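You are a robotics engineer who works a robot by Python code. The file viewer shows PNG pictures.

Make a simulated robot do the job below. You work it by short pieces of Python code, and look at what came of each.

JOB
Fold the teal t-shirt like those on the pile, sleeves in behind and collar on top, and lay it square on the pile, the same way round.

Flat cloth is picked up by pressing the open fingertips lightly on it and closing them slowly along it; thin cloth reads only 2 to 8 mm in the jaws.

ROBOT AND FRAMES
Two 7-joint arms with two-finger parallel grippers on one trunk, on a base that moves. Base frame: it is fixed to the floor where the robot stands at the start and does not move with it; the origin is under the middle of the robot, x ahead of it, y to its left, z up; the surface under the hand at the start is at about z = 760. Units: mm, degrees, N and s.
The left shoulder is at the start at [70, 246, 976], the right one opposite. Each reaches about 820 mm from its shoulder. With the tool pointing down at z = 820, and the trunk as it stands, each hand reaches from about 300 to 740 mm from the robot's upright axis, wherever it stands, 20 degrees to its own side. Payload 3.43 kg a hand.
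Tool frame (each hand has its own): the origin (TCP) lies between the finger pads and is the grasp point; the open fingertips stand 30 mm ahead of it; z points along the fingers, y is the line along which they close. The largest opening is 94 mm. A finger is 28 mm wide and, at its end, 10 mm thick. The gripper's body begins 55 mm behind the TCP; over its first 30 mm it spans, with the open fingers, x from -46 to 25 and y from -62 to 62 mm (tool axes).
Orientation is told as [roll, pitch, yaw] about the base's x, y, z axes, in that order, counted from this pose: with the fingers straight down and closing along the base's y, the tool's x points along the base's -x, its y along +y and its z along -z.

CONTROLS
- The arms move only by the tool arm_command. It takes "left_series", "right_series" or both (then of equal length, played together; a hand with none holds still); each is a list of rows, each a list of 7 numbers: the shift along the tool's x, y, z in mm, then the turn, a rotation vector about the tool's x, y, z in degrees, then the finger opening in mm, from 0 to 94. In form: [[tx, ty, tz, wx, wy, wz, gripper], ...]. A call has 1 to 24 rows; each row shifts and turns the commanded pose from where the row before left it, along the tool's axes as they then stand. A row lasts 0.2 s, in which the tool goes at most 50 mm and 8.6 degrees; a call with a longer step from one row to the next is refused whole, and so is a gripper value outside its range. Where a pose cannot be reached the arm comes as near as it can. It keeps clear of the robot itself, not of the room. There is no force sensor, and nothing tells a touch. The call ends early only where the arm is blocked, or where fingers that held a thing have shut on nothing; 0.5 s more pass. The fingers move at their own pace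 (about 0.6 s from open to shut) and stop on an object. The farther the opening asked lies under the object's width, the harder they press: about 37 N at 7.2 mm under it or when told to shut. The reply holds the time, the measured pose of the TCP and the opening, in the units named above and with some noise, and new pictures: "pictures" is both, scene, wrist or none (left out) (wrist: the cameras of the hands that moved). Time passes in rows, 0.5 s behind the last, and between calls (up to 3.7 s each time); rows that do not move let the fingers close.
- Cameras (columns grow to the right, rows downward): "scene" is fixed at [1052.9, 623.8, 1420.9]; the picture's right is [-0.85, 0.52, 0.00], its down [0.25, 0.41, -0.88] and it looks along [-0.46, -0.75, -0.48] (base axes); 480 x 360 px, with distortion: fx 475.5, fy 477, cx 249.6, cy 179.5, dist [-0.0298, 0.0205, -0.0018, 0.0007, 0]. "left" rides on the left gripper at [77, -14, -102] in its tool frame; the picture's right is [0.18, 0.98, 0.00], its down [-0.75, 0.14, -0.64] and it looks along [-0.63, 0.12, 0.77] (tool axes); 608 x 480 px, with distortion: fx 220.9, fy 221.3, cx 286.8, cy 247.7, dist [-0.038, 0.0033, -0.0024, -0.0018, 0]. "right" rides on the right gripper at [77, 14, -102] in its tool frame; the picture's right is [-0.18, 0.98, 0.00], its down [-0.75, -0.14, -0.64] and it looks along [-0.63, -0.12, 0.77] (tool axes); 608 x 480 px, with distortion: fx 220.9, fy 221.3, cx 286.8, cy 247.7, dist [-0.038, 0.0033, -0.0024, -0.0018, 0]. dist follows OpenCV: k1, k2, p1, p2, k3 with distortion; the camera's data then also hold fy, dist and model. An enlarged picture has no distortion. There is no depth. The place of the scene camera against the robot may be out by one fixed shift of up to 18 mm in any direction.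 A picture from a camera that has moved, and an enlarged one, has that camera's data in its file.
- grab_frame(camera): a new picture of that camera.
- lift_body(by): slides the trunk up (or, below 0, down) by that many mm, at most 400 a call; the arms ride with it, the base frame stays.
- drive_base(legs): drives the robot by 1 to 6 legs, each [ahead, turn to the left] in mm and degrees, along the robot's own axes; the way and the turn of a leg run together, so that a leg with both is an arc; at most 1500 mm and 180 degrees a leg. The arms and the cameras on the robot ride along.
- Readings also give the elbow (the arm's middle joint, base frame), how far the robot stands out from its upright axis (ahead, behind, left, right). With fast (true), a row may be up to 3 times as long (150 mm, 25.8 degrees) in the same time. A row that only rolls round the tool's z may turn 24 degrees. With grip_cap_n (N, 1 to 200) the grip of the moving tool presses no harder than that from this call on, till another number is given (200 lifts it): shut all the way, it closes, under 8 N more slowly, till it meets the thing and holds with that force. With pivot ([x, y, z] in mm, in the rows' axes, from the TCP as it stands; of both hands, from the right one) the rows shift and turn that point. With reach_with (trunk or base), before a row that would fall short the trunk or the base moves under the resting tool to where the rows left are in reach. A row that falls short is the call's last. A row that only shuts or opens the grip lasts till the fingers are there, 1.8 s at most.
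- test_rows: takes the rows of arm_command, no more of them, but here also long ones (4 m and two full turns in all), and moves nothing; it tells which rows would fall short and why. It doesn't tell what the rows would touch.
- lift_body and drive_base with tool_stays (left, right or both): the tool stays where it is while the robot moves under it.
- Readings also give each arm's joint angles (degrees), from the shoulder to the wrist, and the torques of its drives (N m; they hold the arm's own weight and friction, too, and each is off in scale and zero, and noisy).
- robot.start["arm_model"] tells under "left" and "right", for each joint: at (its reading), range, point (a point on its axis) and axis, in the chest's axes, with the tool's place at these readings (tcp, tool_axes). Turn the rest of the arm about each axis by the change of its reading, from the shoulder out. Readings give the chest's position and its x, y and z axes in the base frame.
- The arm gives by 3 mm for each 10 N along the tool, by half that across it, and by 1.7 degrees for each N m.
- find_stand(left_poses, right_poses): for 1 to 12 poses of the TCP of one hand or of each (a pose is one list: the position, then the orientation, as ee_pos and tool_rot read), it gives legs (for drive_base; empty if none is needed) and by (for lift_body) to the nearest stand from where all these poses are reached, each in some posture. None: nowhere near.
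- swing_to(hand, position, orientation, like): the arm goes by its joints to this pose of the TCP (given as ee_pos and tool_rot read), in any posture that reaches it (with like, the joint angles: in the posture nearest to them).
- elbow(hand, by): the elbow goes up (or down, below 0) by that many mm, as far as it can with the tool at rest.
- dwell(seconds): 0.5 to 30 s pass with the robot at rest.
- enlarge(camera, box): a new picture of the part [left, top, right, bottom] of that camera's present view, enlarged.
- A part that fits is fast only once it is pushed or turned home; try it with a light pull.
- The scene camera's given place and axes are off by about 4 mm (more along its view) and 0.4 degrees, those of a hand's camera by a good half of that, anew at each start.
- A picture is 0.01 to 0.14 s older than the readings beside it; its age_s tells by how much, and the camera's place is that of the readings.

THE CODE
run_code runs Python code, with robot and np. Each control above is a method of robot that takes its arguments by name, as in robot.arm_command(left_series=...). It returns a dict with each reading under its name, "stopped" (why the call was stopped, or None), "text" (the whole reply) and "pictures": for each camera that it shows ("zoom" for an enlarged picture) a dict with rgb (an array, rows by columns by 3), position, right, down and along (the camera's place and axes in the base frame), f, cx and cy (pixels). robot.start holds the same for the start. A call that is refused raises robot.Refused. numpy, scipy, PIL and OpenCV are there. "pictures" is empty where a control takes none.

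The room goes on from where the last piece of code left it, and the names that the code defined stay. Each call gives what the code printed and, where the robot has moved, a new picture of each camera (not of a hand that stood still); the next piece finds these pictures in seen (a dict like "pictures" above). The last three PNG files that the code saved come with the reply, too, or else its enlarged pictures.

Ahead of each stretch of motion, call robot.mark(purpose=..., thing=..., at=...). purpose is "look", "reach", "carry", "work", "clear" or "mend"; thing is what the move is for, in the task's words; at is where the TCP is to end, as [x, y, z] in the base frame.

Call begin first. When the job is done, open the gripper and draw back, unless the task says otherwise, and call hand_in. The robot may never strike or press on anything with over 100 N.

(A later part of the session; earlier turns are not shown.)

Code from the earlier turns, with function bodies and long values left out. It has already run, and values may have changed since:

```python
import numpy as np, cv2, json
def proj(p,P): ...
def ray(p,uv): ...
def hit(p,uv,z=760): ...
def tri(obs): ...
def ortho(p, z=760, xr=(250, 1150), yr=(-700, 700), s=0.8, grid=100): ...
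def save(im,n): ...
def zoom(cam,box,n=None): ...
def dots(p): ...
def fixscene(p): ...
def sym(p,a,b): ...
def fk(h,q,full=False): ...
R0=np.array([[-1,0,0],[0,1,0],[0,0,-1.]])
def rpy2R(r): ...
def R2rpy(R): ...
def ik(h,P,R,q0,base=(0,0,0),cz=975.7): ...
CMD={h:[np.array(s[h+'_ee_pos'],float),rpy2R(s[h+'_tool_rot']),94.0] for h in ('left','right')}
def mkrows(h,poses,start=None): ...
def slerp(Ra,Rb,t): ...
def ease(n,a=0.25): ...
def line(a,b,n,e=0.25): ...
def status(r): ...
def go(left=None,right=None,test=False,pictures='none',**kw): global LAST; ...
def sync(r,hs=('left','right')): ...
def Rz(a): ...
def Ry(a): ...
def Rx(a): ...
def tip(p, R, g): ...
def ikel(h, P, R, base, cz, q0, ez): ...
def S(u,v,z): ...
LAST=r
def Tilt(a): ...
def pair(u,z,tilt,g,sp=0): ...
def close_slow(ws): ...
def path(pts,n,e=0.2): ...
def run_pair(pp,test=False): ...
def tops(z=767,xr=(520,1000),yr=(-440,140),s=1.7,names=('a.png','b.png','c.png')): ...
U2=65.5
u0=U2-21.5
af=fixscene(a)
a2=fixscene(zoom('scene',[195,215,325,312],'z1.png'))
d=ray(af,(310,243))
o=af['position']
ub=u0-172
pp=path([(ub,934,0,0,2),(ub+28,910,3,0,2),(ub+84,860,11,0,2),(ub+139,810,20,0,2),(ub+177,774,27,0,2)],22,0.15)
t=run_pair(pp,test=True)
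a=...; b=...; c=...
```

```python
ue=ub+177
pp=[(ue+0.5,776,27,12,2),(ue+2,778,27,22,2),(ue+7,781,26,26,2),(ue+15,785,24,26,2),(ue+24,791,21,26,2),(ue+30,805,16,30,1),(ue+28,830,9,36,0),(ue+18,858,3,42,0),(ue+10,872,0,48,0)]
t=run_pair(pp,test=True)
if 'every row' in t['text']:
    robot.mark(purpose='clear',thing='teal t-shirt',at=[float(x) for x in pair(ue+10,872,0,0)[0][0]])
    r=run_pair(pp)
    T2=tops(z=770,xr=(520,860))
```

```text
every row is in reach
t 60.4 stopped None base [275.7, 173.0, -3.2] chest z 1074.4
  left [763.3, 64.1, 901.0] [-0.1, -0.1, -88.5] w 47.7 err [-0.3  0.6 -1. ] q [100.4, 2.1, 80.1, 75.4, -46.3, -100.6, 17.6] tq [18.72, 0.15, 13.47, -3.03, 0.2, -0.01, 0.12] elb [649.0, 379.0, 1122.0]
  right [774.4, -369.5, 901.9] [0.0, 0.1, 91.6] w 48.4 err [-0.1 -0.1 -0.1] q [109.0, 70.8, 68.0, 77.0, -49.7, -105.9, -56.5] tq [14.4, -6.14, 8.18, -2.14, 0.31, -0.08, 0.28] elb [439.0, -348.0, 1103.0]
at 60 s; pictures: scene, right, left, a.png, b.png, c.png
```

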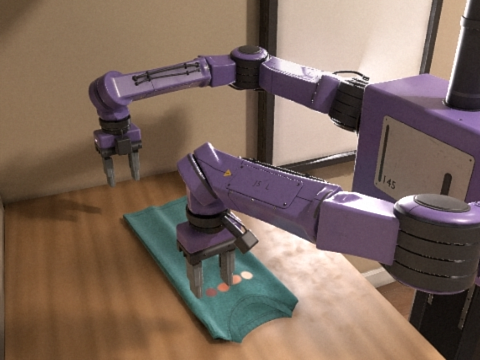

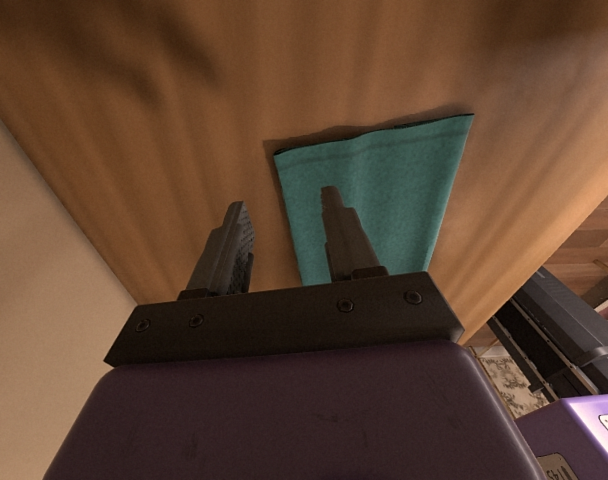

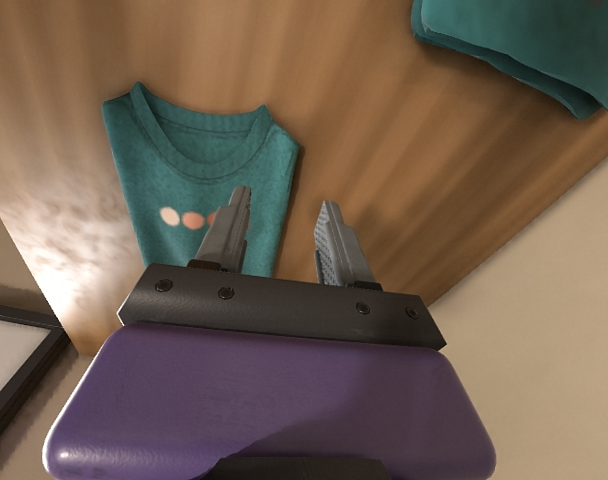

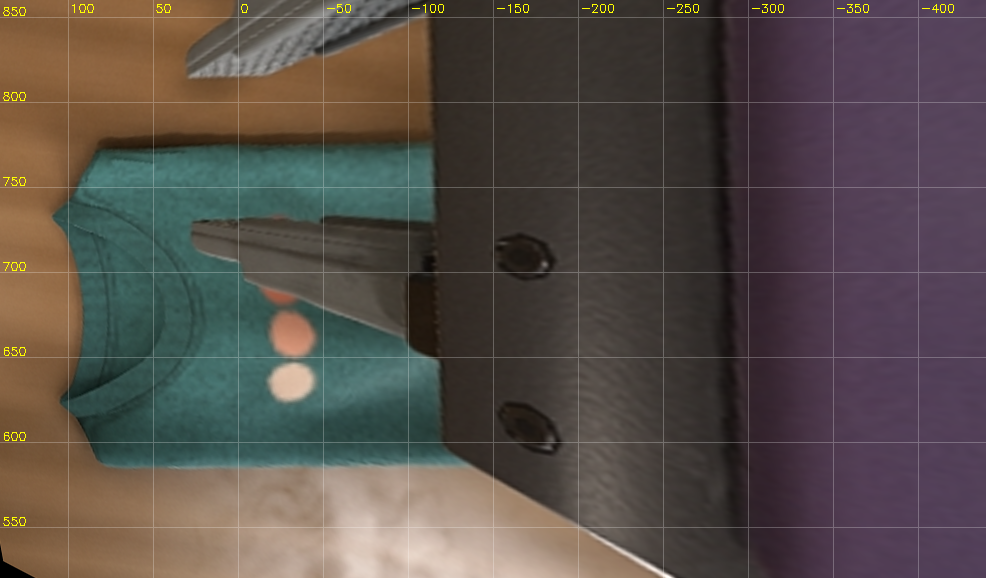

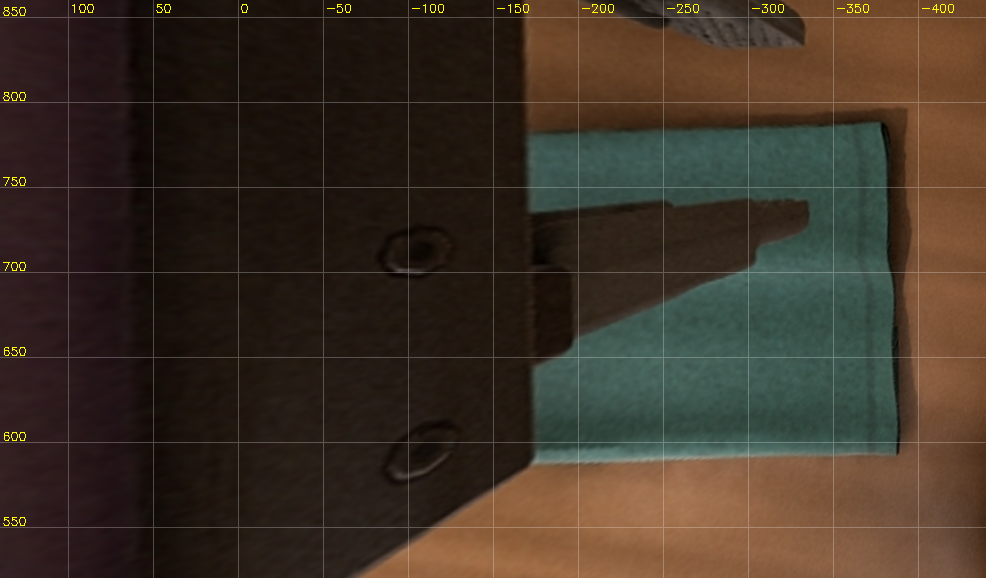

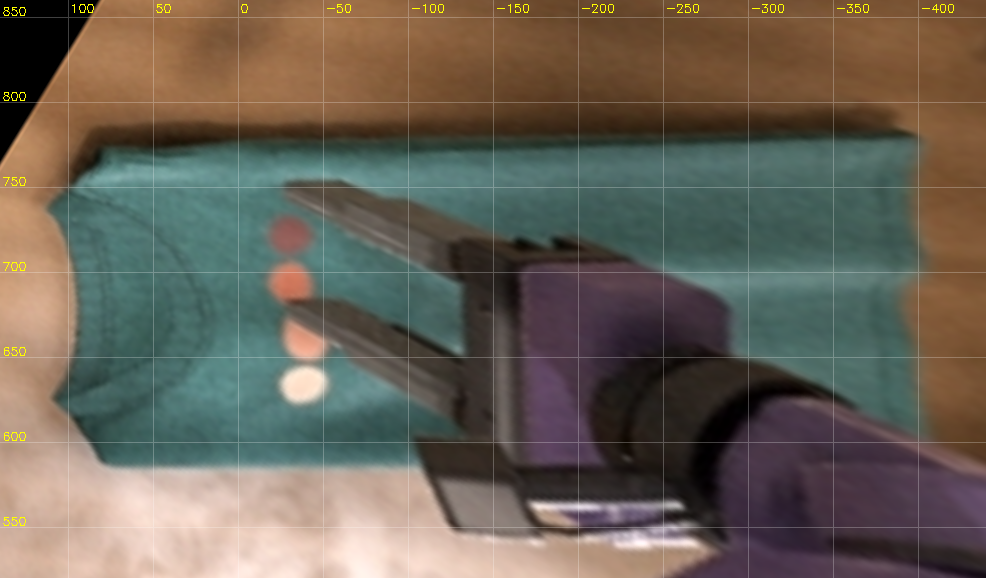

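```python
def segd(p1,q1,p2,q2):
    a=np.linspace(0,1,14)[:,None]
    A=p1+(q1-p1)*a; B=p2+(q2-p2)*a
    return np.sqrt(((A[:,None]-B[None])**2).sum(-1)).min()
def elbows(h,base,cz,W,zt):
    Rb=Rz(base[2]); sg=1 if h=='left' else -1
    Sh=np.array([base[0],base[1],cz])+Rb@np.array([70,246*sg,0])
    d=np.linalg.norm(W-Sh)
    if d>612 or d<230: return Sh,[]
    n=(W-Sh)/d; a=(291**2-336**2+d*d)/(2*d); rr=np.sqrt(291**2-a*a)
    up=np.array([0,0,1.])-n*n[2]; up/=np.linalg.norm(up); sd=np.cross(up,n)*sg
    out=[]
    for ph in range(-60,181,15):
        E=Sh+a*n+rr*(np.cos(np.radians(ph))*up+np.sin(np.radians(ph))*sd)
        lat=(Rb.T@(E-Sh))[1]*sg
        if lat<-291*np.sin(np.radians(20)): continue
        f=(W-E)/336
        if np.degrees(np.arccos(f@zt))>112: continue
        out.append((ph,E))
    return Sh,out
def wall(E): return E[1]-65-(-478 if E[0]<400 else -530-0.14*(E[0]-335))
def assess(base,cz,tl=0,tr=0,z=762):
    zl=Ry(-tl)@np.array([0,0,-1.]); zr=Ry(tr)@np.array([0,0,-1.])
    Tl=np.array([610,-149.5,z]);Tr=np.array([759,-146.5,z])
    Wl=Tl-220*zl; Wr=Tr-220*zr
    Sl,El=elbows('left',base,cz,Wl,zl); Sr,Er=elbows('right',base,cz,Wr,zr)
    if not El or not Er: return None
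    best=[]
    for ph,E in Er:
        c=max(min(segd(E,Wr,Wl,Tl),segd(E,Wr,E2,Wl),segd(Sr,E,Wl,Tl),segd(Sr,E,E2,Wl)) for _,E2 in El[::2])
        best.append((c,ph))
    return max(best),len(El),min(wall(E) for _,E in Er)
for th in (-10,0,10,20):
  for bx in (150,220,290):
    print(th,bx,[ (by,)+( (int(a[0][0]),a[0][1],a[1],int(a[2])) if a else ()) for by in (-90,-50,-10,30,70,110) for a in [assess((bx,by,th),1076)]])
```

```text
-10 150 [(-90,), (-50, 71, 60, 10, 184), (-10, 71, 45, 10, 187), (30, 70, 30, 8, 196), (70, 68, 15, 4, 210), (110,)]
-10 220 [(-90, 109, 60, 9, 104), (-50, 107, 60, 8, 110), (-10, 104, 45, 9, 119), (30, 101, 30, 8, 131), (70, 99, 15, 6, 147), (110,)]
-10 290 [(-90, 129, 60, 9, 68), (-50, 126, 60, 8, 74), (-10, 123, 45, 7, 82), (30, 120, 30, 8, 94), (70, 118, 15, 5, 109), (110,)]
0 150 [(-90, 98, 60, 10, 126), (-50, 97, 60, 8, 132), (-10, 95, 45, 6, 141), (30,), (70,), (110,)]
0 220 [(-90, 122, 60, 8, 80), (-50, 120, 60, 8, 87), (-10, 117, 45, 7, 96), (30, 113, 30, 3, 109), (70,), (110,)]
0 290 [(-90, 137, 60, 8, 55), (-50, 135, 60, 7, 61), (-10, 131, 45, 7, 69), (30, 128, 30, 3, 80), (70,), (110,)]
10 150 [(-90, 113, 60, 6, 98), (-50,), (-10,), (30,), (70,), (110,)]
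10 220 [(-90, 131, 60, 8, 66), (-50, 128, 60, 5, 73), (-10,), (30,), (70,), (110,)]
10 290 [(-90, 142, 60, 7, 47), (-50, 139, 60, 6, 53), (-10,), (30,), (70,), (110,)]
20 150 [(-90,), (-50,), (-10,), (30,), (70,), (110,)]
20 220 [(-90,), (-50,), (-10,), (30,), (70,), (110,)]
20 290 [(-90, 145, 60, 5, 43), (-50,), (-10,), (30,), (70,), (110,)]
at 60 s; pictures: none, as the robot has not moved
```

```python
for th in (-20,-12,-5):
  for bx in (310,340,370):
    print(th,bx,[ (by,)+( (int(a[0][0]),a[0][1],a[1],int(a[2])) if a else ()) for by in (20,45,70,95,120) for a in [assess((bx,by,th),1076)]])
print()
for base in [(340,60,12),(340,60,18),(360,60,15),(340,90,12)]:
  for tilt,tx,tz in [(45,1075,1030),(55,1075,1030),(50,950,900),(55,850,812)]:
    o=[]
    for h,y,Y in (('left',351,Rz(-90)@R0),('right',202,Rz(90)@R0)):
        R=Ry(-tilt)@Y; P=tip((tx,y,tz),R,0)[0]
        q,e,el=ikel(h,P,R,base,1076,np.array(LAST[h+'_joint angles'],float),0)
        o.append((q.round(0),round(e,1)))
    print(base,tilt,tx,o)
```

```text
-20 310 [(20, 115, 45, 8, 102), (45, 113, 30, 8, 110), (70, 112, 15, 8, 120), (95, 111, 0, 8, 131), (120, 111, 0, 7, 144)]
-20 340 [(20, 122, 45, 8, 88), (45, 120, 30, 7, 97), (70, 119, 15, 7, 106), (95, 119, 0, 7, 117), (120, 119, 0, 5, 130)]
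-20 370 [(20, 128, 45, 7, 77), (45, 126, 30, 7, 85), (70, 124, 30, 6, 94), (95, 124, 0, 7, 105), (120, 124, 0, 5, 118)]
-12 310 [(20, 123, 45, 7, 86), (45, 122, 30, 7, 94), (70, 120, 15, 7, 104), (95, 120, 0, 3, 115), (120,)]
-12 340 [(20, 129, 45, 7, 75), (45, 127, 30, 6, 83), (70, 126, 15, 6, 92), (95, 125, 15, 3, 103), (120,)]
-12 370 [(20, 135, 45, 6, 66), (45, 133, 30, 6, 74), (70, 131, 15, 5, 83), (95,), (120,)]
-5 310 [(20, 129, 45, 7, 76), (45, 127, 30, 5, 84), (70,), (95,), (120,)]
-5 340 [(20, 135, 45, 6, 67), (45, 133, 30, 4, 75), (70,), (95,), (120,)]
-5 370 [(20, 138, 45, 5, 60), (45, 137, 30, 4, 67), (70,), (95,), (120,)]

(340, 60, 12) 45 1075 [(array([ 89.,  21., 113.,  58., -98., -80., -44.]), np.float64(0.0)), (array([  91.,   -4.,  114.,   45., -114.,  -99.,   -4.]), np.float64(0.0))]
(340, 60, 12) 55 1075 [(array([  89.,   29.,  105.,   70., -106.,  -65.,  -38.]), np.float64(0.0)), (array([  90.,    2.,  105.,   58., -119.,  -95.,    4.]), np.float64(0.0))]
(340, 60, 12) 50 950 [(array([  91.,   50.,   83.,  105., -117.,  -60.,  -13.]), np.float64(0.0)), (array([  91.,   11.,   83.,   88., -107., -103.,   37.]), np.float64(0.0))]
(340, 60, 12) 55 850 [(array([  95.,   60.,   60.,  125., -151.,  -57.,   16.]), np.float64(0.0)), (array([  92.,    3.,   66.,  101., -107., -111.,   66.]), np.float64(0.0))]
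(340, 60, 18) 45 1075 [(array([  90.,    7.,  117.,   44., -101.,  -77.,  -51.]), np.float64(0.0)), (array([  90.,    9.,  111.,   59., -108., -105.,    4.]), np.float64(0.0))]
(340, 60, 18) 55 1075 [(array([  90.,   17.,  106.,   60., -106.,  -63.,  -44.]), np.float64(0.0)), (array([  90.,   13.,  104.,   69., -116., -101.,   10.]), np.float64(0.0))]
(340, 60, 18) 50 950 [(array([  91.,   40.,   83.,   98., -115.,  -58.,  -16.]), np.float64(0.0)), (array([  91.,   20.,   83.,   95., -105., -108.,   42.]), np.float64(0.0))]
(340, 60, 18) 55 850 [(array([  93.,   51.,   62.,  119., -149.,  -55.,   14.]), np.float64(0.0)), (array([  92.,   11.,   66.,  106., -105., -116.,   71.]), np.float64(0.0))]
(360, 60, 15) 45 1075 [(array([ 89.,  19., 113.,  61., -98., -80., -42.]), np.float64(0.0)), (array([  90.,    5.,  111.,   60., -108., -107.,    6.]), np.float64(0.0))]
(360, 60, 15) 55 1075 [(array([  89.,   27.,  105.,   73., -106.,  -66.,  -36.]), np.float64(0.0)), (array([  90.,   10.,  104.,   69., -115., -102.,   12.]), np.float64(0.0))]
(360, 60, 15) 50 950 [(array([  91.,   48.,   83.,  107., -117.,  -61.,  -12.]), np.float64(0.0)), (array([  91.,   15.,   84.,   95., -104., -109.,   43.]), np.float64(0.0))]
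(360, 60, 15) 55 850 [(array([  94.,   58.,   60.,  126., -152.,  -58.,   17.]), np.float64(0.0)), (array([  92.,    6.,   66.,  106., -103., -117.,   73.]), np.float64(0.0))]
(340, 90, 12) 45 1075 [(array([  89.,   18.,  113.,   59., -100.,  -81.,  -40.]), np.float64(0.0)), (array([  90.,    3.,  112.,   55., -110., -101.,   -1.]), np.float64(0.0))]
(340, 90, 12) 55 1075 [(array([  89.,   26.,  105.,   71., -108.,  -67.,  -33.]), np.float64(0.0)), (array([  90.,    9.,  104.,   66., -117.,  -97.,    6.]), np.float64(0.0))]
(340, 90, 12) 50 950 [(array([  91.,   46.,   83.,  106., -118.,  -64.,   -8.]), np.float64(0.0)), (array([  91.,   17.,   84.,   95., -107., -104.,   37.]), np.float64(0.0))]
(340, 90, 12) 55 850 [(array([  94.,   55.,   60.,  125., -150.,  -63.,   21.]), np.float64(0.0)), (array([  92.,    9.,   66.,  107., -109., -112.,   67.]), np.float64(0.0))]
at 60 s; pictures: none, as the robot has not moved
```

```python
BT=np.array([360,92,-15.])
A2=1.15
fx=Rz(A2)@np.array([1,0,0.]); fy=Rz(A2)@np.array([0,1,0.])
MC=np.array([684.5,-148,0.])
HS=74.5
def midpair(z,g,tl=0,dy=0):
    Rl=Rz(A2)@Ry(-tl)@R0; Rr=Rz(A2)@Ry(tl)@Rz(180)@R0
    return tip(MC-HS*fx+dy*fy+[0,0,z],Rl,g), tip(MC+HS*fx+dy*fy+[0,0,z],Rr,g)
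def rebase(pose,Bfrom,Bto):
    R=Rz(Bto[2]-Bfrom[2])
    return [R@(pose[0]-[Bfrom[0],Bfrom[1],0])+[Bto[0],Bto[1],0],R@pose[1],pose[2]]
Bn=np.array(LAST['robot x, y, heading'])
gl,gr=[rebase(p,BT,Bn) for p in midpair(850,58)]
print(gl[0],R2rpy(gl[1]),gr[0],R2rpy(gr[1]))
pl=line(CMD['left'],gl,17); pr=line(CMD['right'],gr,17)
print(np.abs(np.array(mkrows('left',pl))).max(0).round(1),np.abs(np.array(mkrows('right',pr))).max(0).round(1))
dl,dr=[rebase(p,BT,Bn) for p in midpair(760,58)]
ul,ur=[rebase(p,BT,Bn) for p in midpair(1010,58)]
t=go(left=pl+[dl,ul],right=pr+[dr,ur],test=True)
```

```text
[569.81635305 -12.26470443 880.        ] [ 0.    0.   12.95] [715.02668714  21.12629547 880.        ] [   0.      0.   -167.05]
[13.4 15.8  1.7  0.   0.   7.7 58. ] [29.6 28.3  1.7  0.   0.   7.7 58. ]
every row is in reach
at 60 s; pictures: scene
```

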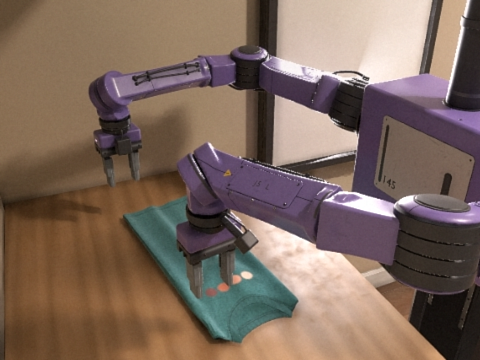

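```python
robot.mark(purpose='reach',thing='teal t-shirt, cross fold line',at=[float(x) for x in midpair(760,58)[0][0]])
r=go(left=pl,right=pr); print(r['stands out'])
def to_robot(p,B): return Rz(-B[2])@(np.array(p)-[B[0],B[1],0])
Bn=np.array(r['robot x, y, heading'])
E=to_robot(r['right_elbow'],Bn); print('right elbow robot frame',E)
dirn=np.degrees(np.arctan2(BT[1]-Bn[1],BT[0]-Bn[0])); dist=np.hypot(*(BT-Bn)[:2]); print(dirn,dist)
for B in [(Bn[0],Bn[1],dirn),(BT[0],BT[1],dirn),BT]:
    print(B,(Rz(B[2])@E+[B[0],B[1],0]).round(0))
```

```text
t 64.3 stopped None base [275.7, 173.0, -3.2] chest z 1075.6
  left [569.0, -12.2, 879.6] [0.1, 0.0, 12.9] w 56.8 err [-0.8  0.1 -0.4] q [126.2, -18.0, 67.5, 93.3, -32.4, -69.9, 128.6] tq [11.73, 3.64, 9.96, -5.96, 0.2, -0.09, 0.12] elb [579.1, 286.0, 1224.0]
  right [715.4, 20.8, 878.7] [0.1, 0.1, -167.0] w 57.2 err [ 0.4 -0.3 -1.3] q [100.5, 43.6, 77.7, 114.0, -55.0, -99.0, -96.7] tq [14.52, -1.18, 8.24, -1.52, 0.13, 0.12, 0.21] elb [552.0, -269.0, 1111.0]
[550.0, 270.0, 320.0, 490.0]
right elbow robot frame [ 300.54228835 -425.88733594 1111.        ]
-43.85631603340023 116.90804078419927
(np.float64(275.7), np.float64(173.0), np.float64(-43.85631603340023)) [ 197. -342. 1111.]
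(np.float64(360.0), np.float64(92.0), np.float64(-43.85631603340023)) [ 282. -423. 1111.]
[360.  92. -15.] [ 540. -397. 1111.]
at 64 s; pictures: scene, right, left
```

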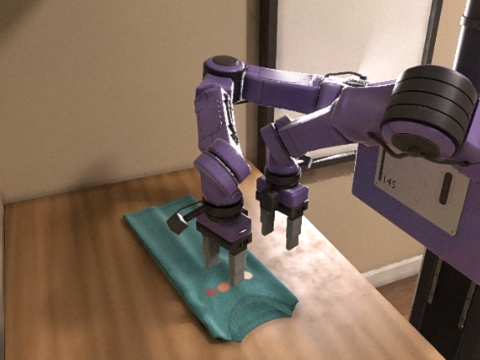

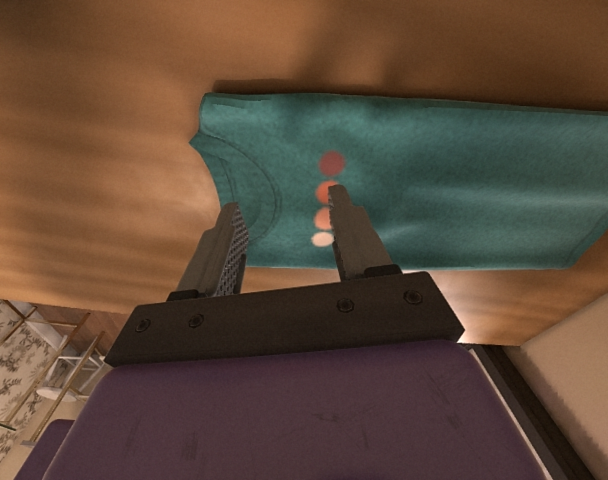

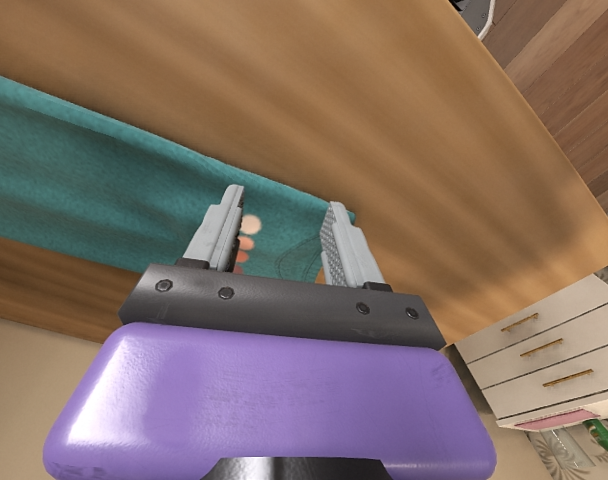

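```python
W=np.array(LAST['right_ee_pos'])+[0,0,190]; Wl=np.array(LAST['left_ee_pos'])+[0,0,190]
Sh,Es=elbows('right',Bn,1075.6,W,np.array([0,0,-1.]))
for ph,E_ in Es:
    Er=to_robot(E_,Bn)
    worst=min((Rz(hd)@Er)[1]+BT[1] for hd in np.linspace(-44,-15,12))-65
    print(ph,E_.round(0),'worst y',round(worst),'to left hand',round(min(segd(E_,W,Wl,Wl-[0,0,220]),segd(E_,W,Wl,np.array(LAST['left_elbow'])),segd(Sh,E_,Wl,Wl-[0,0,220]))))
for nm,p in (('rw',W),('lw',Wl)):
    print(nm,[(Rz(hd)@to_robot(p,Bn)+[BT[0],BT[1],0]).round(0) for hd in (-44,-15)])
zb2=zoom('left',[430,0,520,70],'z1.png')
print([hit(zb2,uv,255).round(0) for uv in [(430,30),(420,150),(350,265)]])
```

```text
0 [ 493.  -36. 1314.] worst y -273 to left hand 97
15 [ 508.  -96. 1306.] worst y -329 to left hand 105
30 [ 522. -153. 1282.] worst y -382 to left hand 110
45 [ 534. -201. 1244.] worst y -428 to left hand 111
60 [ 543. -239. 1194.] worst y -464 to left hand 111
75 [ 548. -263. 1135.] worst y -486 to left hand 111
90 [ 549. -271. 1073.] worst y -494 to left hand 111
105 [ 545. -263. 1010.] worst y -486 to left hand 109
120 [ 538. -240.  952.] worst y -462 to left hand 103
rw [array([ 593., -311., 1069.]), array([ 759., -147., 1069.])]
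lw [array([ 461., -240., 1070.]), array([ 609., -149., 1070.])]
[array([190., 350., 255.]), array([211., 376., 255.]), array([243., 382., 255.])]
at 64 s; pictures: z1.png
```

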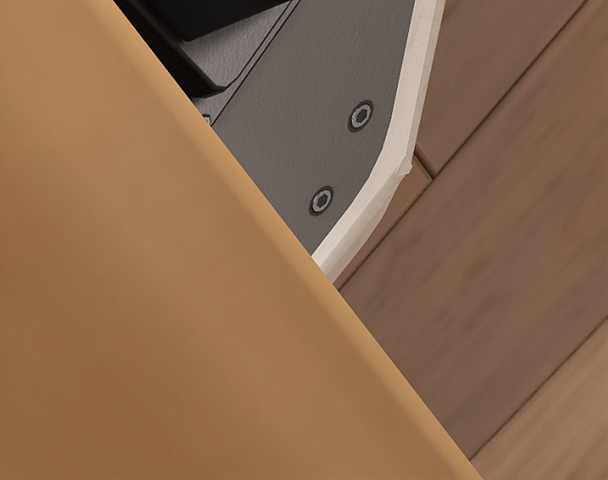

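```python
r=robot.elbow(hand='right',by=160); LAST=r; status(r)
Er=to_robot(r['right_elbow'],Bn)
worst=min((Rz(hd)@Er)[1]+BT[1] for hd in np.linspace(-46,-15,12))-70
print('worst',worst,r['stands out'])
if worst>-425 and not r['stopped']:
    r=robot.drive_base(legs=[[0,float(dirn-Bn[2])],[float(dist),0],[0,float(BT[2]-dirn)]]); LAST=r
    sync(r); status(r); print(r['stands out'])
```

```text
t 66.0 stopped None base [275.7, 173.0, -3.2] chest z 1074.0
  left [569.3, -12.3, 879.3] [0.1, 0.0, 12.9] w 56.8 err [-0.5 -0.  -0.7] q [126.3, -17.9, 67.6, 93.3, -32.3, -70.1, 128.6] tq [12.31, 4.2, 10.37, -5.7, 0.31, 0.06, 0.09] elb [579.0, 286.0, 1223.0]
  right [715.6, 20.5, 878.9] [0.1, 0.2, -167.0] w 57.2 err [ 0.6 -0.6 -1.1] q [138.5, 21.9, 35.7, 114.0, -36.0, -59.9, -124.1] tq [13.84, -0.86, 5.39, -5.04, 0.2, -0.04, 0.29] elb [531.0, -181.0, 1264.0]
worst -414.3324315437595 [550.0, 270.0, 310.0, 410.0]
t 71.5 stopped None base [362.7, 91.4, -14.5] chest z 1075.1
  left [611.7, -146.5, 879.3] [0.1, 0.0, 1.6] w 56.8 err [0. 0. 0.] q [119.1, -15.4, 71.4, 93.2, -38.9, -76.4, 134.7] tq [13.57, 2.55, 11.79, -5.07, 0.41, -0.06, 0.08] elb [702.0, 150.0, 1199.0]
  right [761.3, -142.4, 878.8] [0.0, 0.0, -178.3] w 57.2 err [0. 0. 0.] q [138.2, 21.8, 35.8, 113.8, -36.0, -60.0, -124.1] tq [14.82, -0.61, 5.03, -4.73, 0.16, 0.13, 0.21] elb [542.0, -304.0, 1264.0]
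[550.0, 270.0, 310.0, 410.0]
at 72 s; pictures: scene, right, left
```

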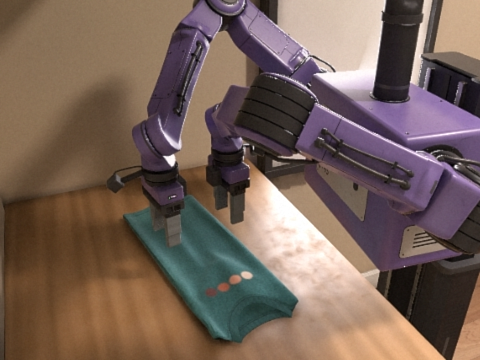

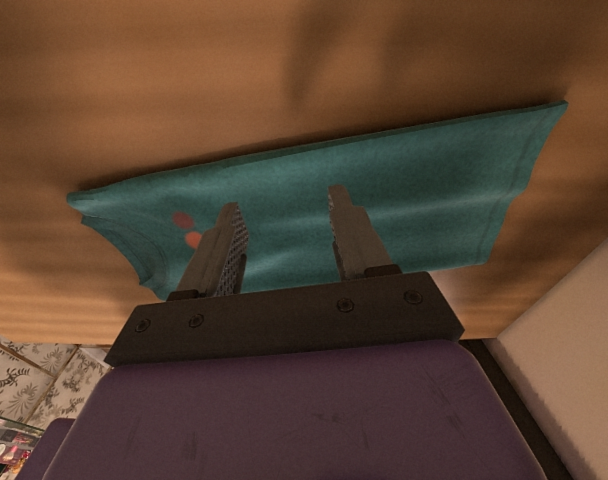

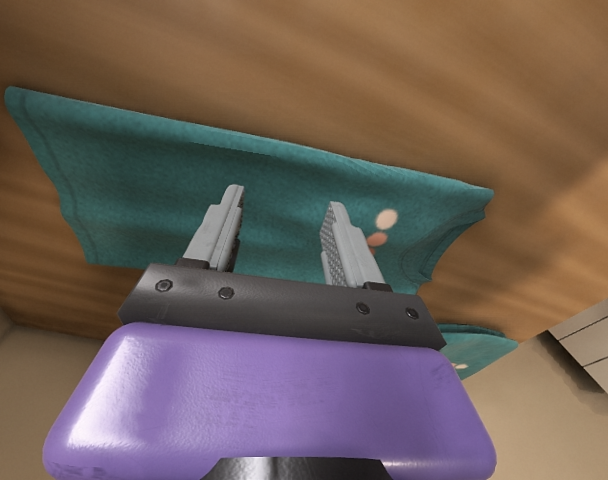

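```python
T3=tops(z=769,xr=(540,840))
L3,R3=T3['left'],T3['right']
print('hem far corner',tri([(R3,(567,103)),(L3,(86,262))]))
print('hem near corner',tri([(R3,(487,263)),(L3,(8,88))]))
```

```text
hem far corner (array([ 785.41326826, -381.18126741,  775.50988109]), [array([-1.4,  0. ]), array([-0.7,  0.2])])
hem near corner (array([ 594.53410609, -390.96788352,  767.4946165 ]), [array([-4.9, -1.5]), array([-9.4, -0.1])])
at 72 s; pictures: a.png, b.png, c.png
```

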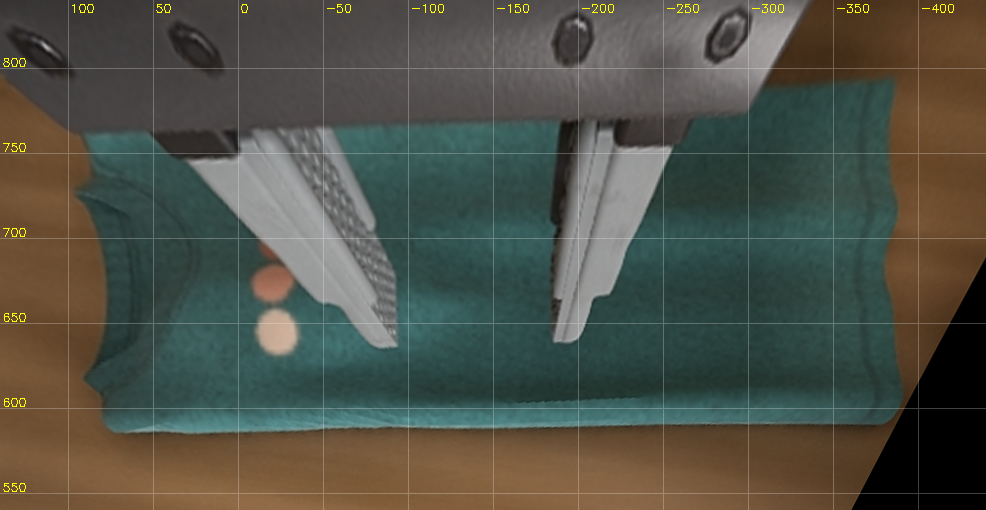

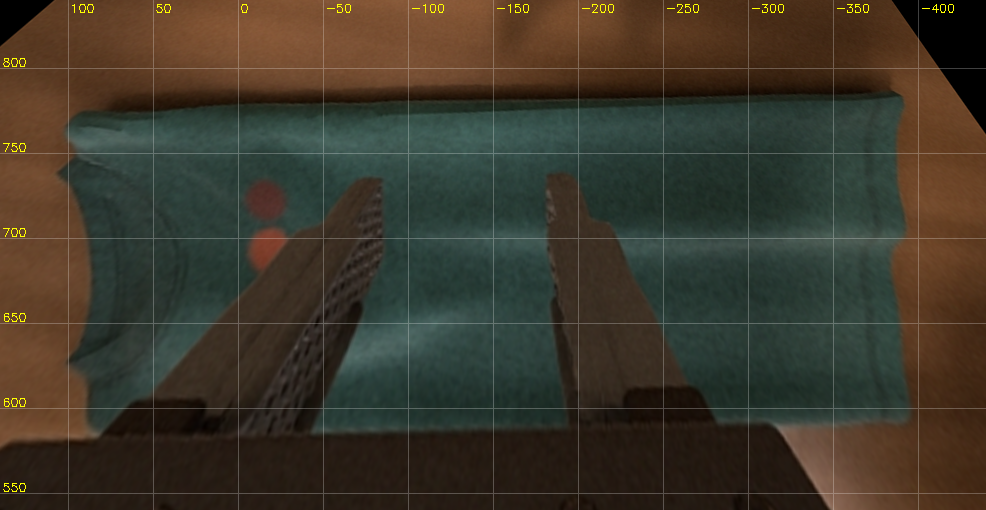

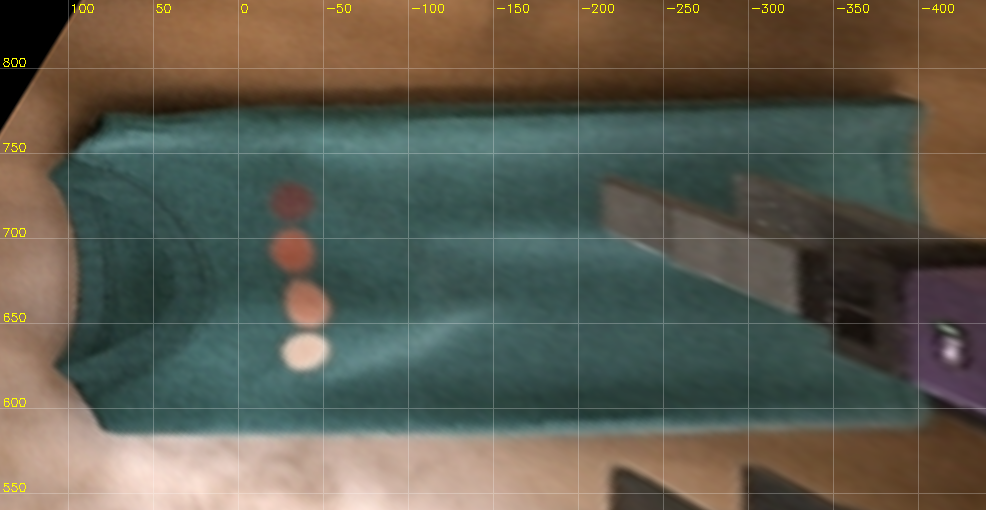

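```python
MC=np.array([684.5,-150,0.]); HS=76
robot.mark(purpose='reach',thing='teal t-shirt, cross fold line',at=[float(x) for x in midpair(761,58)[0][0]])
a1=midpair(790,58); a2=midpair(761,58)
pl=line(CMD['left'],a1[0],4,0.15)+line(a1[0],a2[0],4,0.0); pr=line(CMD['right'],a1[1],4,0.15)+line(a1[1],a2[1],4,0.0)
ws=[53,48,43,38,33,28,23,18,12,0,0]
cl=[midpair(761,w,dy=(58-max(w,10))/2) for w in ws]
t=go(left=pl+[c[0] for c in cl],right=pr+[c[1] for c in cl],test=True)
if 'every row' in t['text']:
    r=go(left=pl,right=pr)
```

```text
every row is in reach
t 73.7 stopped None base [362.7, 91.4, -14.5] chest z 1075.9
  left [608.3, -151.5, 794.3] [0.1, -0.1, 1.1] w 56.5 err [-0.2  0.   3.3] q [107.5, -20.3, 64.6, 89.2, -50.9, -70.8, 135.8] tq [11.19, -0.08, 9.38, -2.96, 0.6, 0.3, 0.14] elb [708.0, 126.0, 1143.0]
  right [760.5, -148.2, 794.4] [0.2, 0.1, -178.9] w 57.0 err [0.  0.3 3.4] q [127.8, 17.2, 30.9, 111.5, -47.4, -47.3, -123.0] tq [12.02, -1.3, 3.68, -2.75, 0.51, 0.16, 0.2] elb [582.0, -293.0, 1228.0]
at 74 s; pictures: scene, right, left
```

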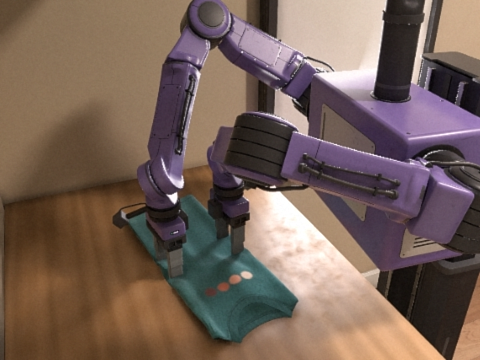

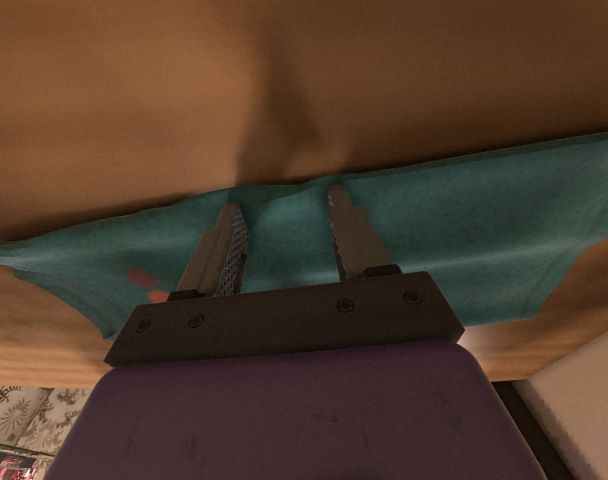

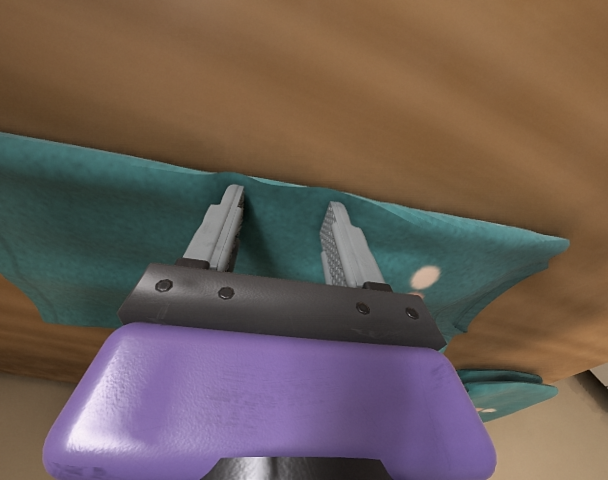

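```python
robot.mark(purpose='work',thing='teal t-shirt, pinch the cross fold line',at=[float(x) for x in cl[-1][0][0]])
r=go(left=[c[0] for c in cl],right=[c[1] for c in cl])
zh=zoom('right',[180,120,400,294],'z1.png'); zh=zoom('left',[180,120,400,294],'z2.png')
```

```text
t 76.2 stopped None base [362.7, 91.4, -14.5] chest z 1075.7
  left [607.8, -128.1, 794.6] [-0.5, 0.0, 1.1] w 6.6 err [-0.2 -0.6  3.6] q [110.0, -16.7, 63.8, 96.2, -53.3, -67.0, 137.1] tq [11.26, 1.21, 7.19, -2.38, 0.54, -0.35, 0.15] elb [717.0, 142.0, 1156.0]
  right [759.8, -125.2, 794.4] [0.4, 0.0, -178.7] w 7.0 err [-0.2 -0.7  3.4] q [127.5, 13.8, 32.7, 111.2, -46.5, -47.2, -120.5] tq [11.82, -1.79, 4.07, -2.45, 0.48, 0.6, 0.31] elb [590.0, -277.0, 1229.0]
at 76 s; pictures: scene, right, left, z1.png, z2.png
```

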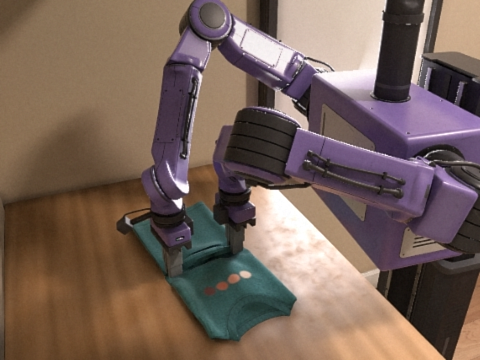

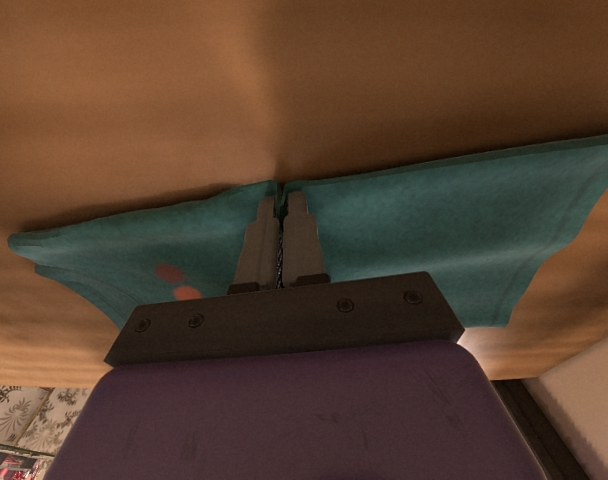

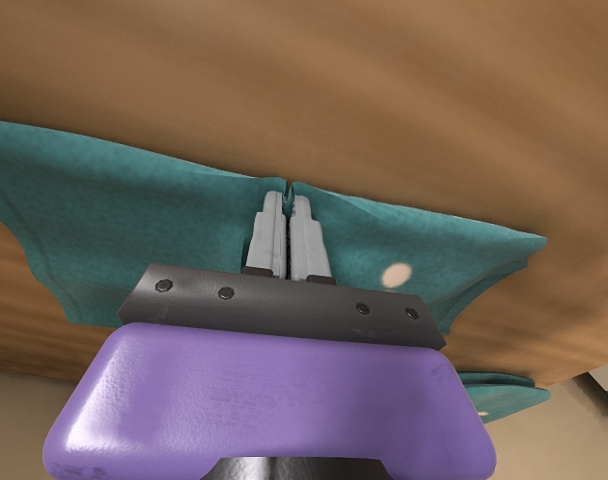

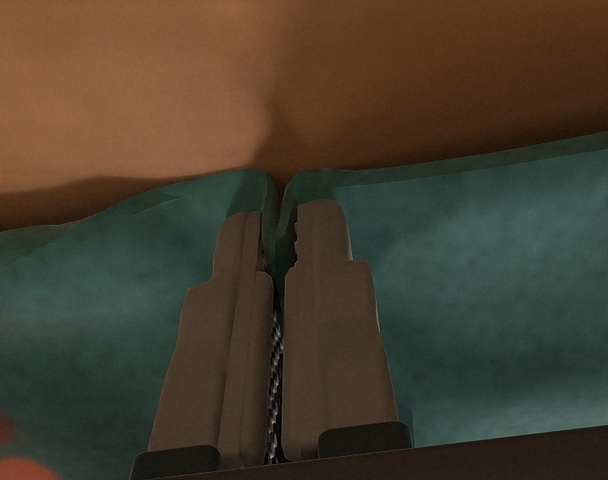

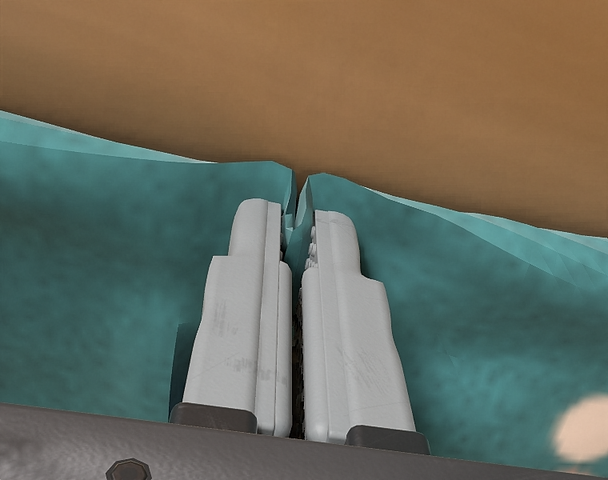

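```python
def hold(cx,cy,z,psi,tau,g=0,hs=None):
    hs=HS if hs is None else hs
    Rw=Rz(A2+psi); Rt=Rw@Rx(tau)   # tau>0: fingers point to the collar side
    c=np.array([cx,cy,z],float)
    return tip(c-hs*Rw[:,0],Rt@R0,g), tip(c+hs*Rw[:,0],Rt@Rz(180)@R0,g)
def path3(pts,n,e=0.2,w=None):
    pts=np.array(pts,float); d=np.r_[0,np.cumsum(np.linalg.norm(np.diff(pts[:,:3],axis=0),axis=1))]
    t=ease(n,e)*d[-1]
    return np.stack([np.interp(t,d,pts[:,i]) for i in range(pts.shape[1])],1)
def run_hold(pp,test=False):
    ps=[hold(*p) for p in pp]
    return go(left=[p[0] for p in ps],right=[p[1] for p in ps],test=test)
c0=(CMD['left'][0]+CMD['right'][0])/2; print(c0, hold(c0[0],c0[1],761,0,0)[0][0],CMD['left'][0], hold(0,0,0,-90,45)[0][1][:,2])
pp=path3([(c0[0],c0[1],761,0,0,0,76),(c0[0],c0[1]+8,785,0,0,0,76.5),(686,-60,890,0,0,0,77),(694,-22,975,-2,0,0,77),(715,0,1045,-12,0,0,77)],20)
t=run_hold(pp,test=True)
if 'every row' in t['text']:
    robot.mark(purpose='work',thing='teal t-shirt, fold in half',at=[float(x) for x in hold(*pp[-1])[0][0]])
    r=run_hold(pp); print(r['stands out'])
    a=zoom('scene',[110,90,330,330],'z1.png')
```

```text
[ 684.01832147 -126.00483412  791.        ] [ 608.0336295  -127.53014946  791.        ] [ 608.0336295  -127.53014946  791.        ] [ 0.70696435  0.01419159 -0.70710678]
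every row is in reach
t 80.7 stopped None base [362.7, 91.4, -14.5] chest z 1075.1
  left [640.1, 15.7, 1075.4] [-0.1, 0.3, -10.9] w 6.6 err [0.7 1.2 0.4] q [134.8, 23.0, 87.0, 116.4, -13.8, -103.3, 126.6] tq [10.96, 0.18, 10.48, -6.56, 0.28, 0.12, 0.09] elb [708.0, 345.0, 1270.0]
  right [790.9, -14.1, 1075.0] [0.0, 0.2, 169.2] w 6.8 err [0.3 0.4 0. ] q [149.8, 6.1, 52.2, 89.8, -0.9, -91.3, -102.9] tq [12.98, 3.41, 3.76, -7.54, 0.17, 0.07, 0.3] elb [524.0, -213.0, 1317.0]
[540.0, 270.0, 390.0, 320.0]
at 81 s; pictures: scene, right, left, z1.png
```

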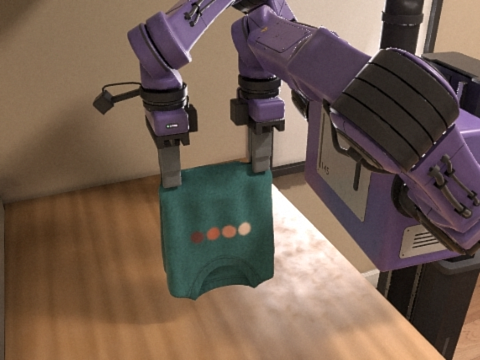

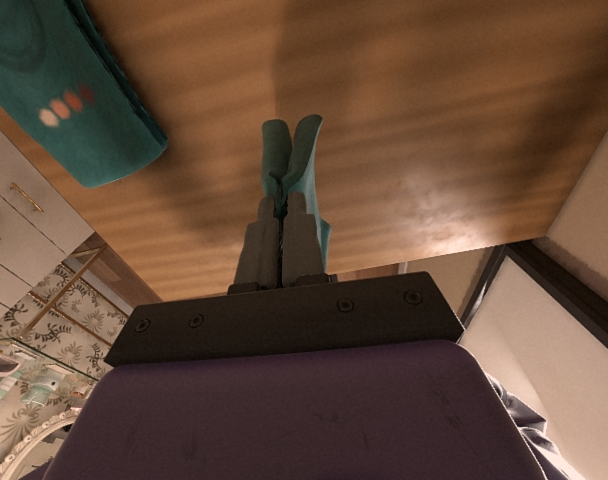

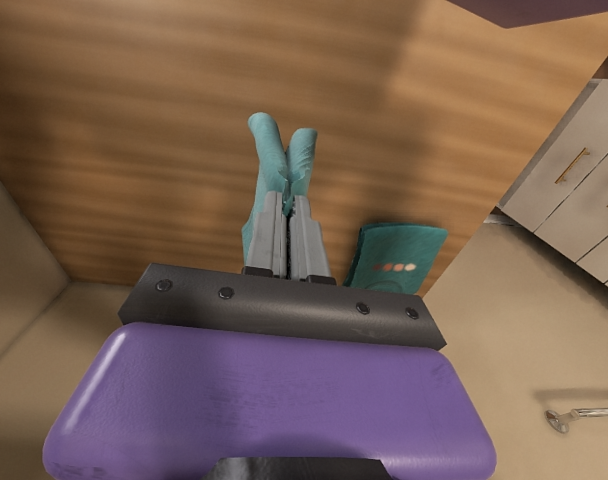

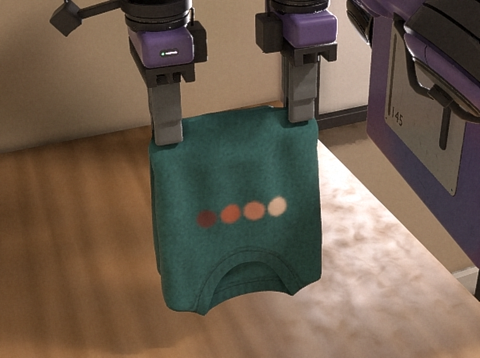

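```python
af=fixscene(a)
def hitplane(p,uv,P0_,n):
    d=ray(p,uv); return p['position']+d*((P0_-p['position'])@n)/(d@n)
n=Rz(A2-12)[:,1]; c=np.array([715,0,1045.])
for nm,uv,off in [('collar tip',(204,316),15),('collar tip',(292,296),15),('shoulder',(168,307),15),('shoulder',(321,279),15),('neck',(248,294),10),('hem',(158,275),-20),('dot',(242,212),18),('top',(235,112),0)]:
    print(nm,hitplane(af,uv,c+off*n,n).round(0))
print('rail',tri([(seen['left'],(556,421)),(zoom('left',[0,0,608,480]),(556,421))])[0] if 0 else '')
robot.mark(purpose='carry',thing='teal t-shirt',at=[830,353,835])
r=robot.drive_base(legs=[[0,27]]); LAST=r
sync(r); status(r); print(r['stands out'])
```

```text
collar tip [771.   5. 794.]
collar tip [654.  27. 790.]
shoulder [813.  -4. 823.]
shoulder [614.  35. 806.]
neck [711.  11. 807.]
hem [810. -38. 846.]
dot [719.  18. 941.]
top [ 714.    0. 1064.]
rail 
t 83.9 stopped None base [363.1, 89.9, 12.0] chest z 1075.1
  left [644.6, 146.7, 1075.3] [0.1, -0.1, 15.5] w 6.6 err [0. 0. 0.] q [135.1, 22.7, 86.9, 116.4, -13.9, -103.3, 126.5] tq [11.65, 0.64, 10.48, -6.79, 0.47, -0.01, 0.07] elb [558.0, 470.0, 1271.0]
  right [793.1, 188.1, 1074.7] [0.1, 0.2, -164.4] w 6.8 err [0. 0. 0.] q [149.8, 6.1, 52.2, 89.8, -0.9, -91.2, -102.8] tq [13.33, 3.87, 3.83, -7.49, 0.16, -0.01, 0.2] elb [644.0, -109.0, 1317.0]
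[540.0, 270.0, 390.0, 320.0]
at 84 s; pictures: scene, right, left
```

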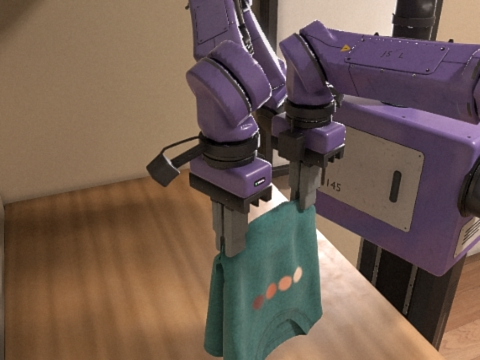

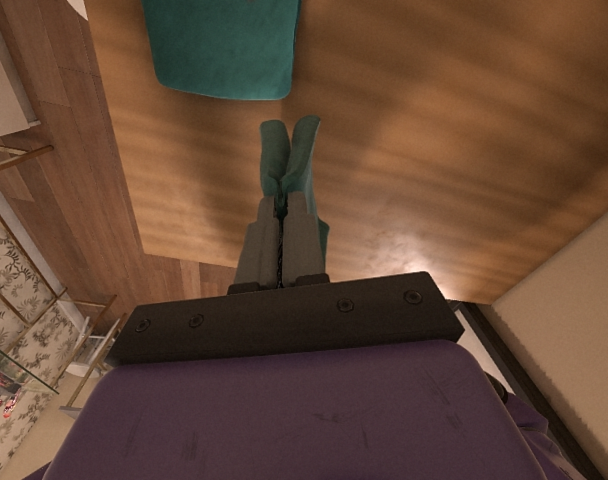

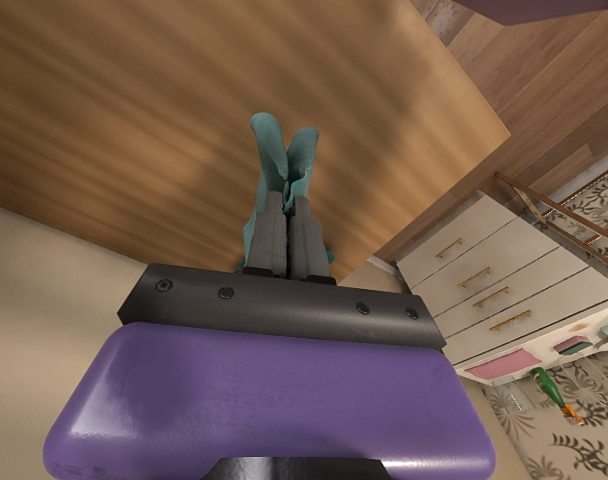

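```python
Rp=seen['right']
print('pile near corners',hit(Rp,(159,84),790).round(0),hit(Rp,(291,95),790).round(0),hit(Rp,(230,99),790).round(0))
tl=CMD['left'][0]+30*CMD['left'][1][:,2]; tr=CMD['right'][0]+30*CMD['right'][1][:,2]
c=(tl+tr)/2; psi0=np.degrees(np.arctan2(*(tr-tl)[[1,0]]))-A2; print(c,psi0,np.linalg.norm(tr-tl)/2)
PY=276; PSI=-90-A2
N=23; e=ease(N,0.22)
pp=[]
for t_ in e:
    k=min(1,t_/0.92)
    pp.append((c[0]+(1092-c[0])*t_**1.25, c[1]+(PY-c[1])*k, c[2]+12*np.sin(np.pi*min(1,t_*0.75)), psi0+(PSI-psi0)*k, 45*t_**1.3,0,77))
carry=pp
ps=[hold(*p) for p in carry]
print(np.abs(np.array(mkrows('left',[p[0] for p in ps]))).max(0).round(1), max(np.linalg.norm(np.array(mkrows('right',[p[1] for p in ps]))[:,3:6],axis=1)))
t=run_hold(carry,test=True)
lay=path3([carry[-1],(1088,PY,1012,PSI,45,0,77),(1040,PY,985,PSI,46,0,77),(945,PY,900,PSI,52,0,77),(850,PY,815,PSI,58,0,77)],24,0.15)
t2=run_hold([carry[7],carry[14],carry[-1]]+list(lay[3::4]),test=True)
```

```text
pile near corners [838. 375. 790.] [840. 185. 790.] [827. 274. 790.]
[ 718.92570265  167.42108908 1045.00015992] 14.388960640412852 77.10822211201076
[16.5 26.8 19.3  3.   3.6  6.2  0. ] 6.906439852770375
every row is in reach
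every row is in reach
at 86 s; pictures: scene
```

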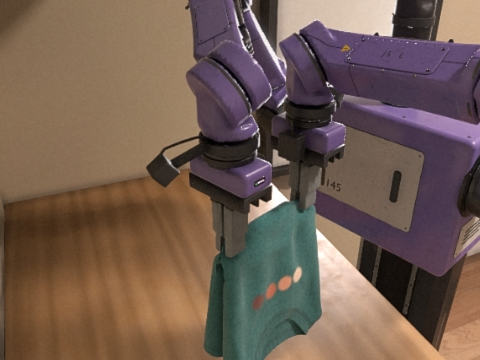

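```python
robot.mark(purpose='carry',thing='teal t-shirt',at=[float(x) for x in hold(850,277,815,PSI,58)[0][0]])
r=run_hold(carry); print(r['stands out'])
```

```text
t 91.5 stopped None base [363.1, 89.9, 12.0] chest z 1073.3
  left [1071.3, 352.8, 1073.7] [44.8, 0.1, -89.9] w 6.6 err [ 0.5 -0.2 -1. ] q [88.1, 16.9, 120.4, 59.7, -101.4, -87.7, -39.4] tq [22.94, -0.95, 11.42, 1.11, -0.38, 0.55, 0.09] elb [648.0, 464.0, 1079.0]
  right [1071.1, 199.2, 1074.3] [-44.9, 0.0, 90.1] w 6.6 err [ 0.3  0.2 -0.4] q [130.7, -6.5, 37.6, 56.3, -47.5, -62.2, -9.2] tq [19.98, 3.26, 2.41, -7.83, -0.39, 0.2, 0.31] elb [700.0, -38.0, 1242.0]
[780.0, 270.0, 390.0, 310.0]
at 92 s; pictures: scene, right, left
```

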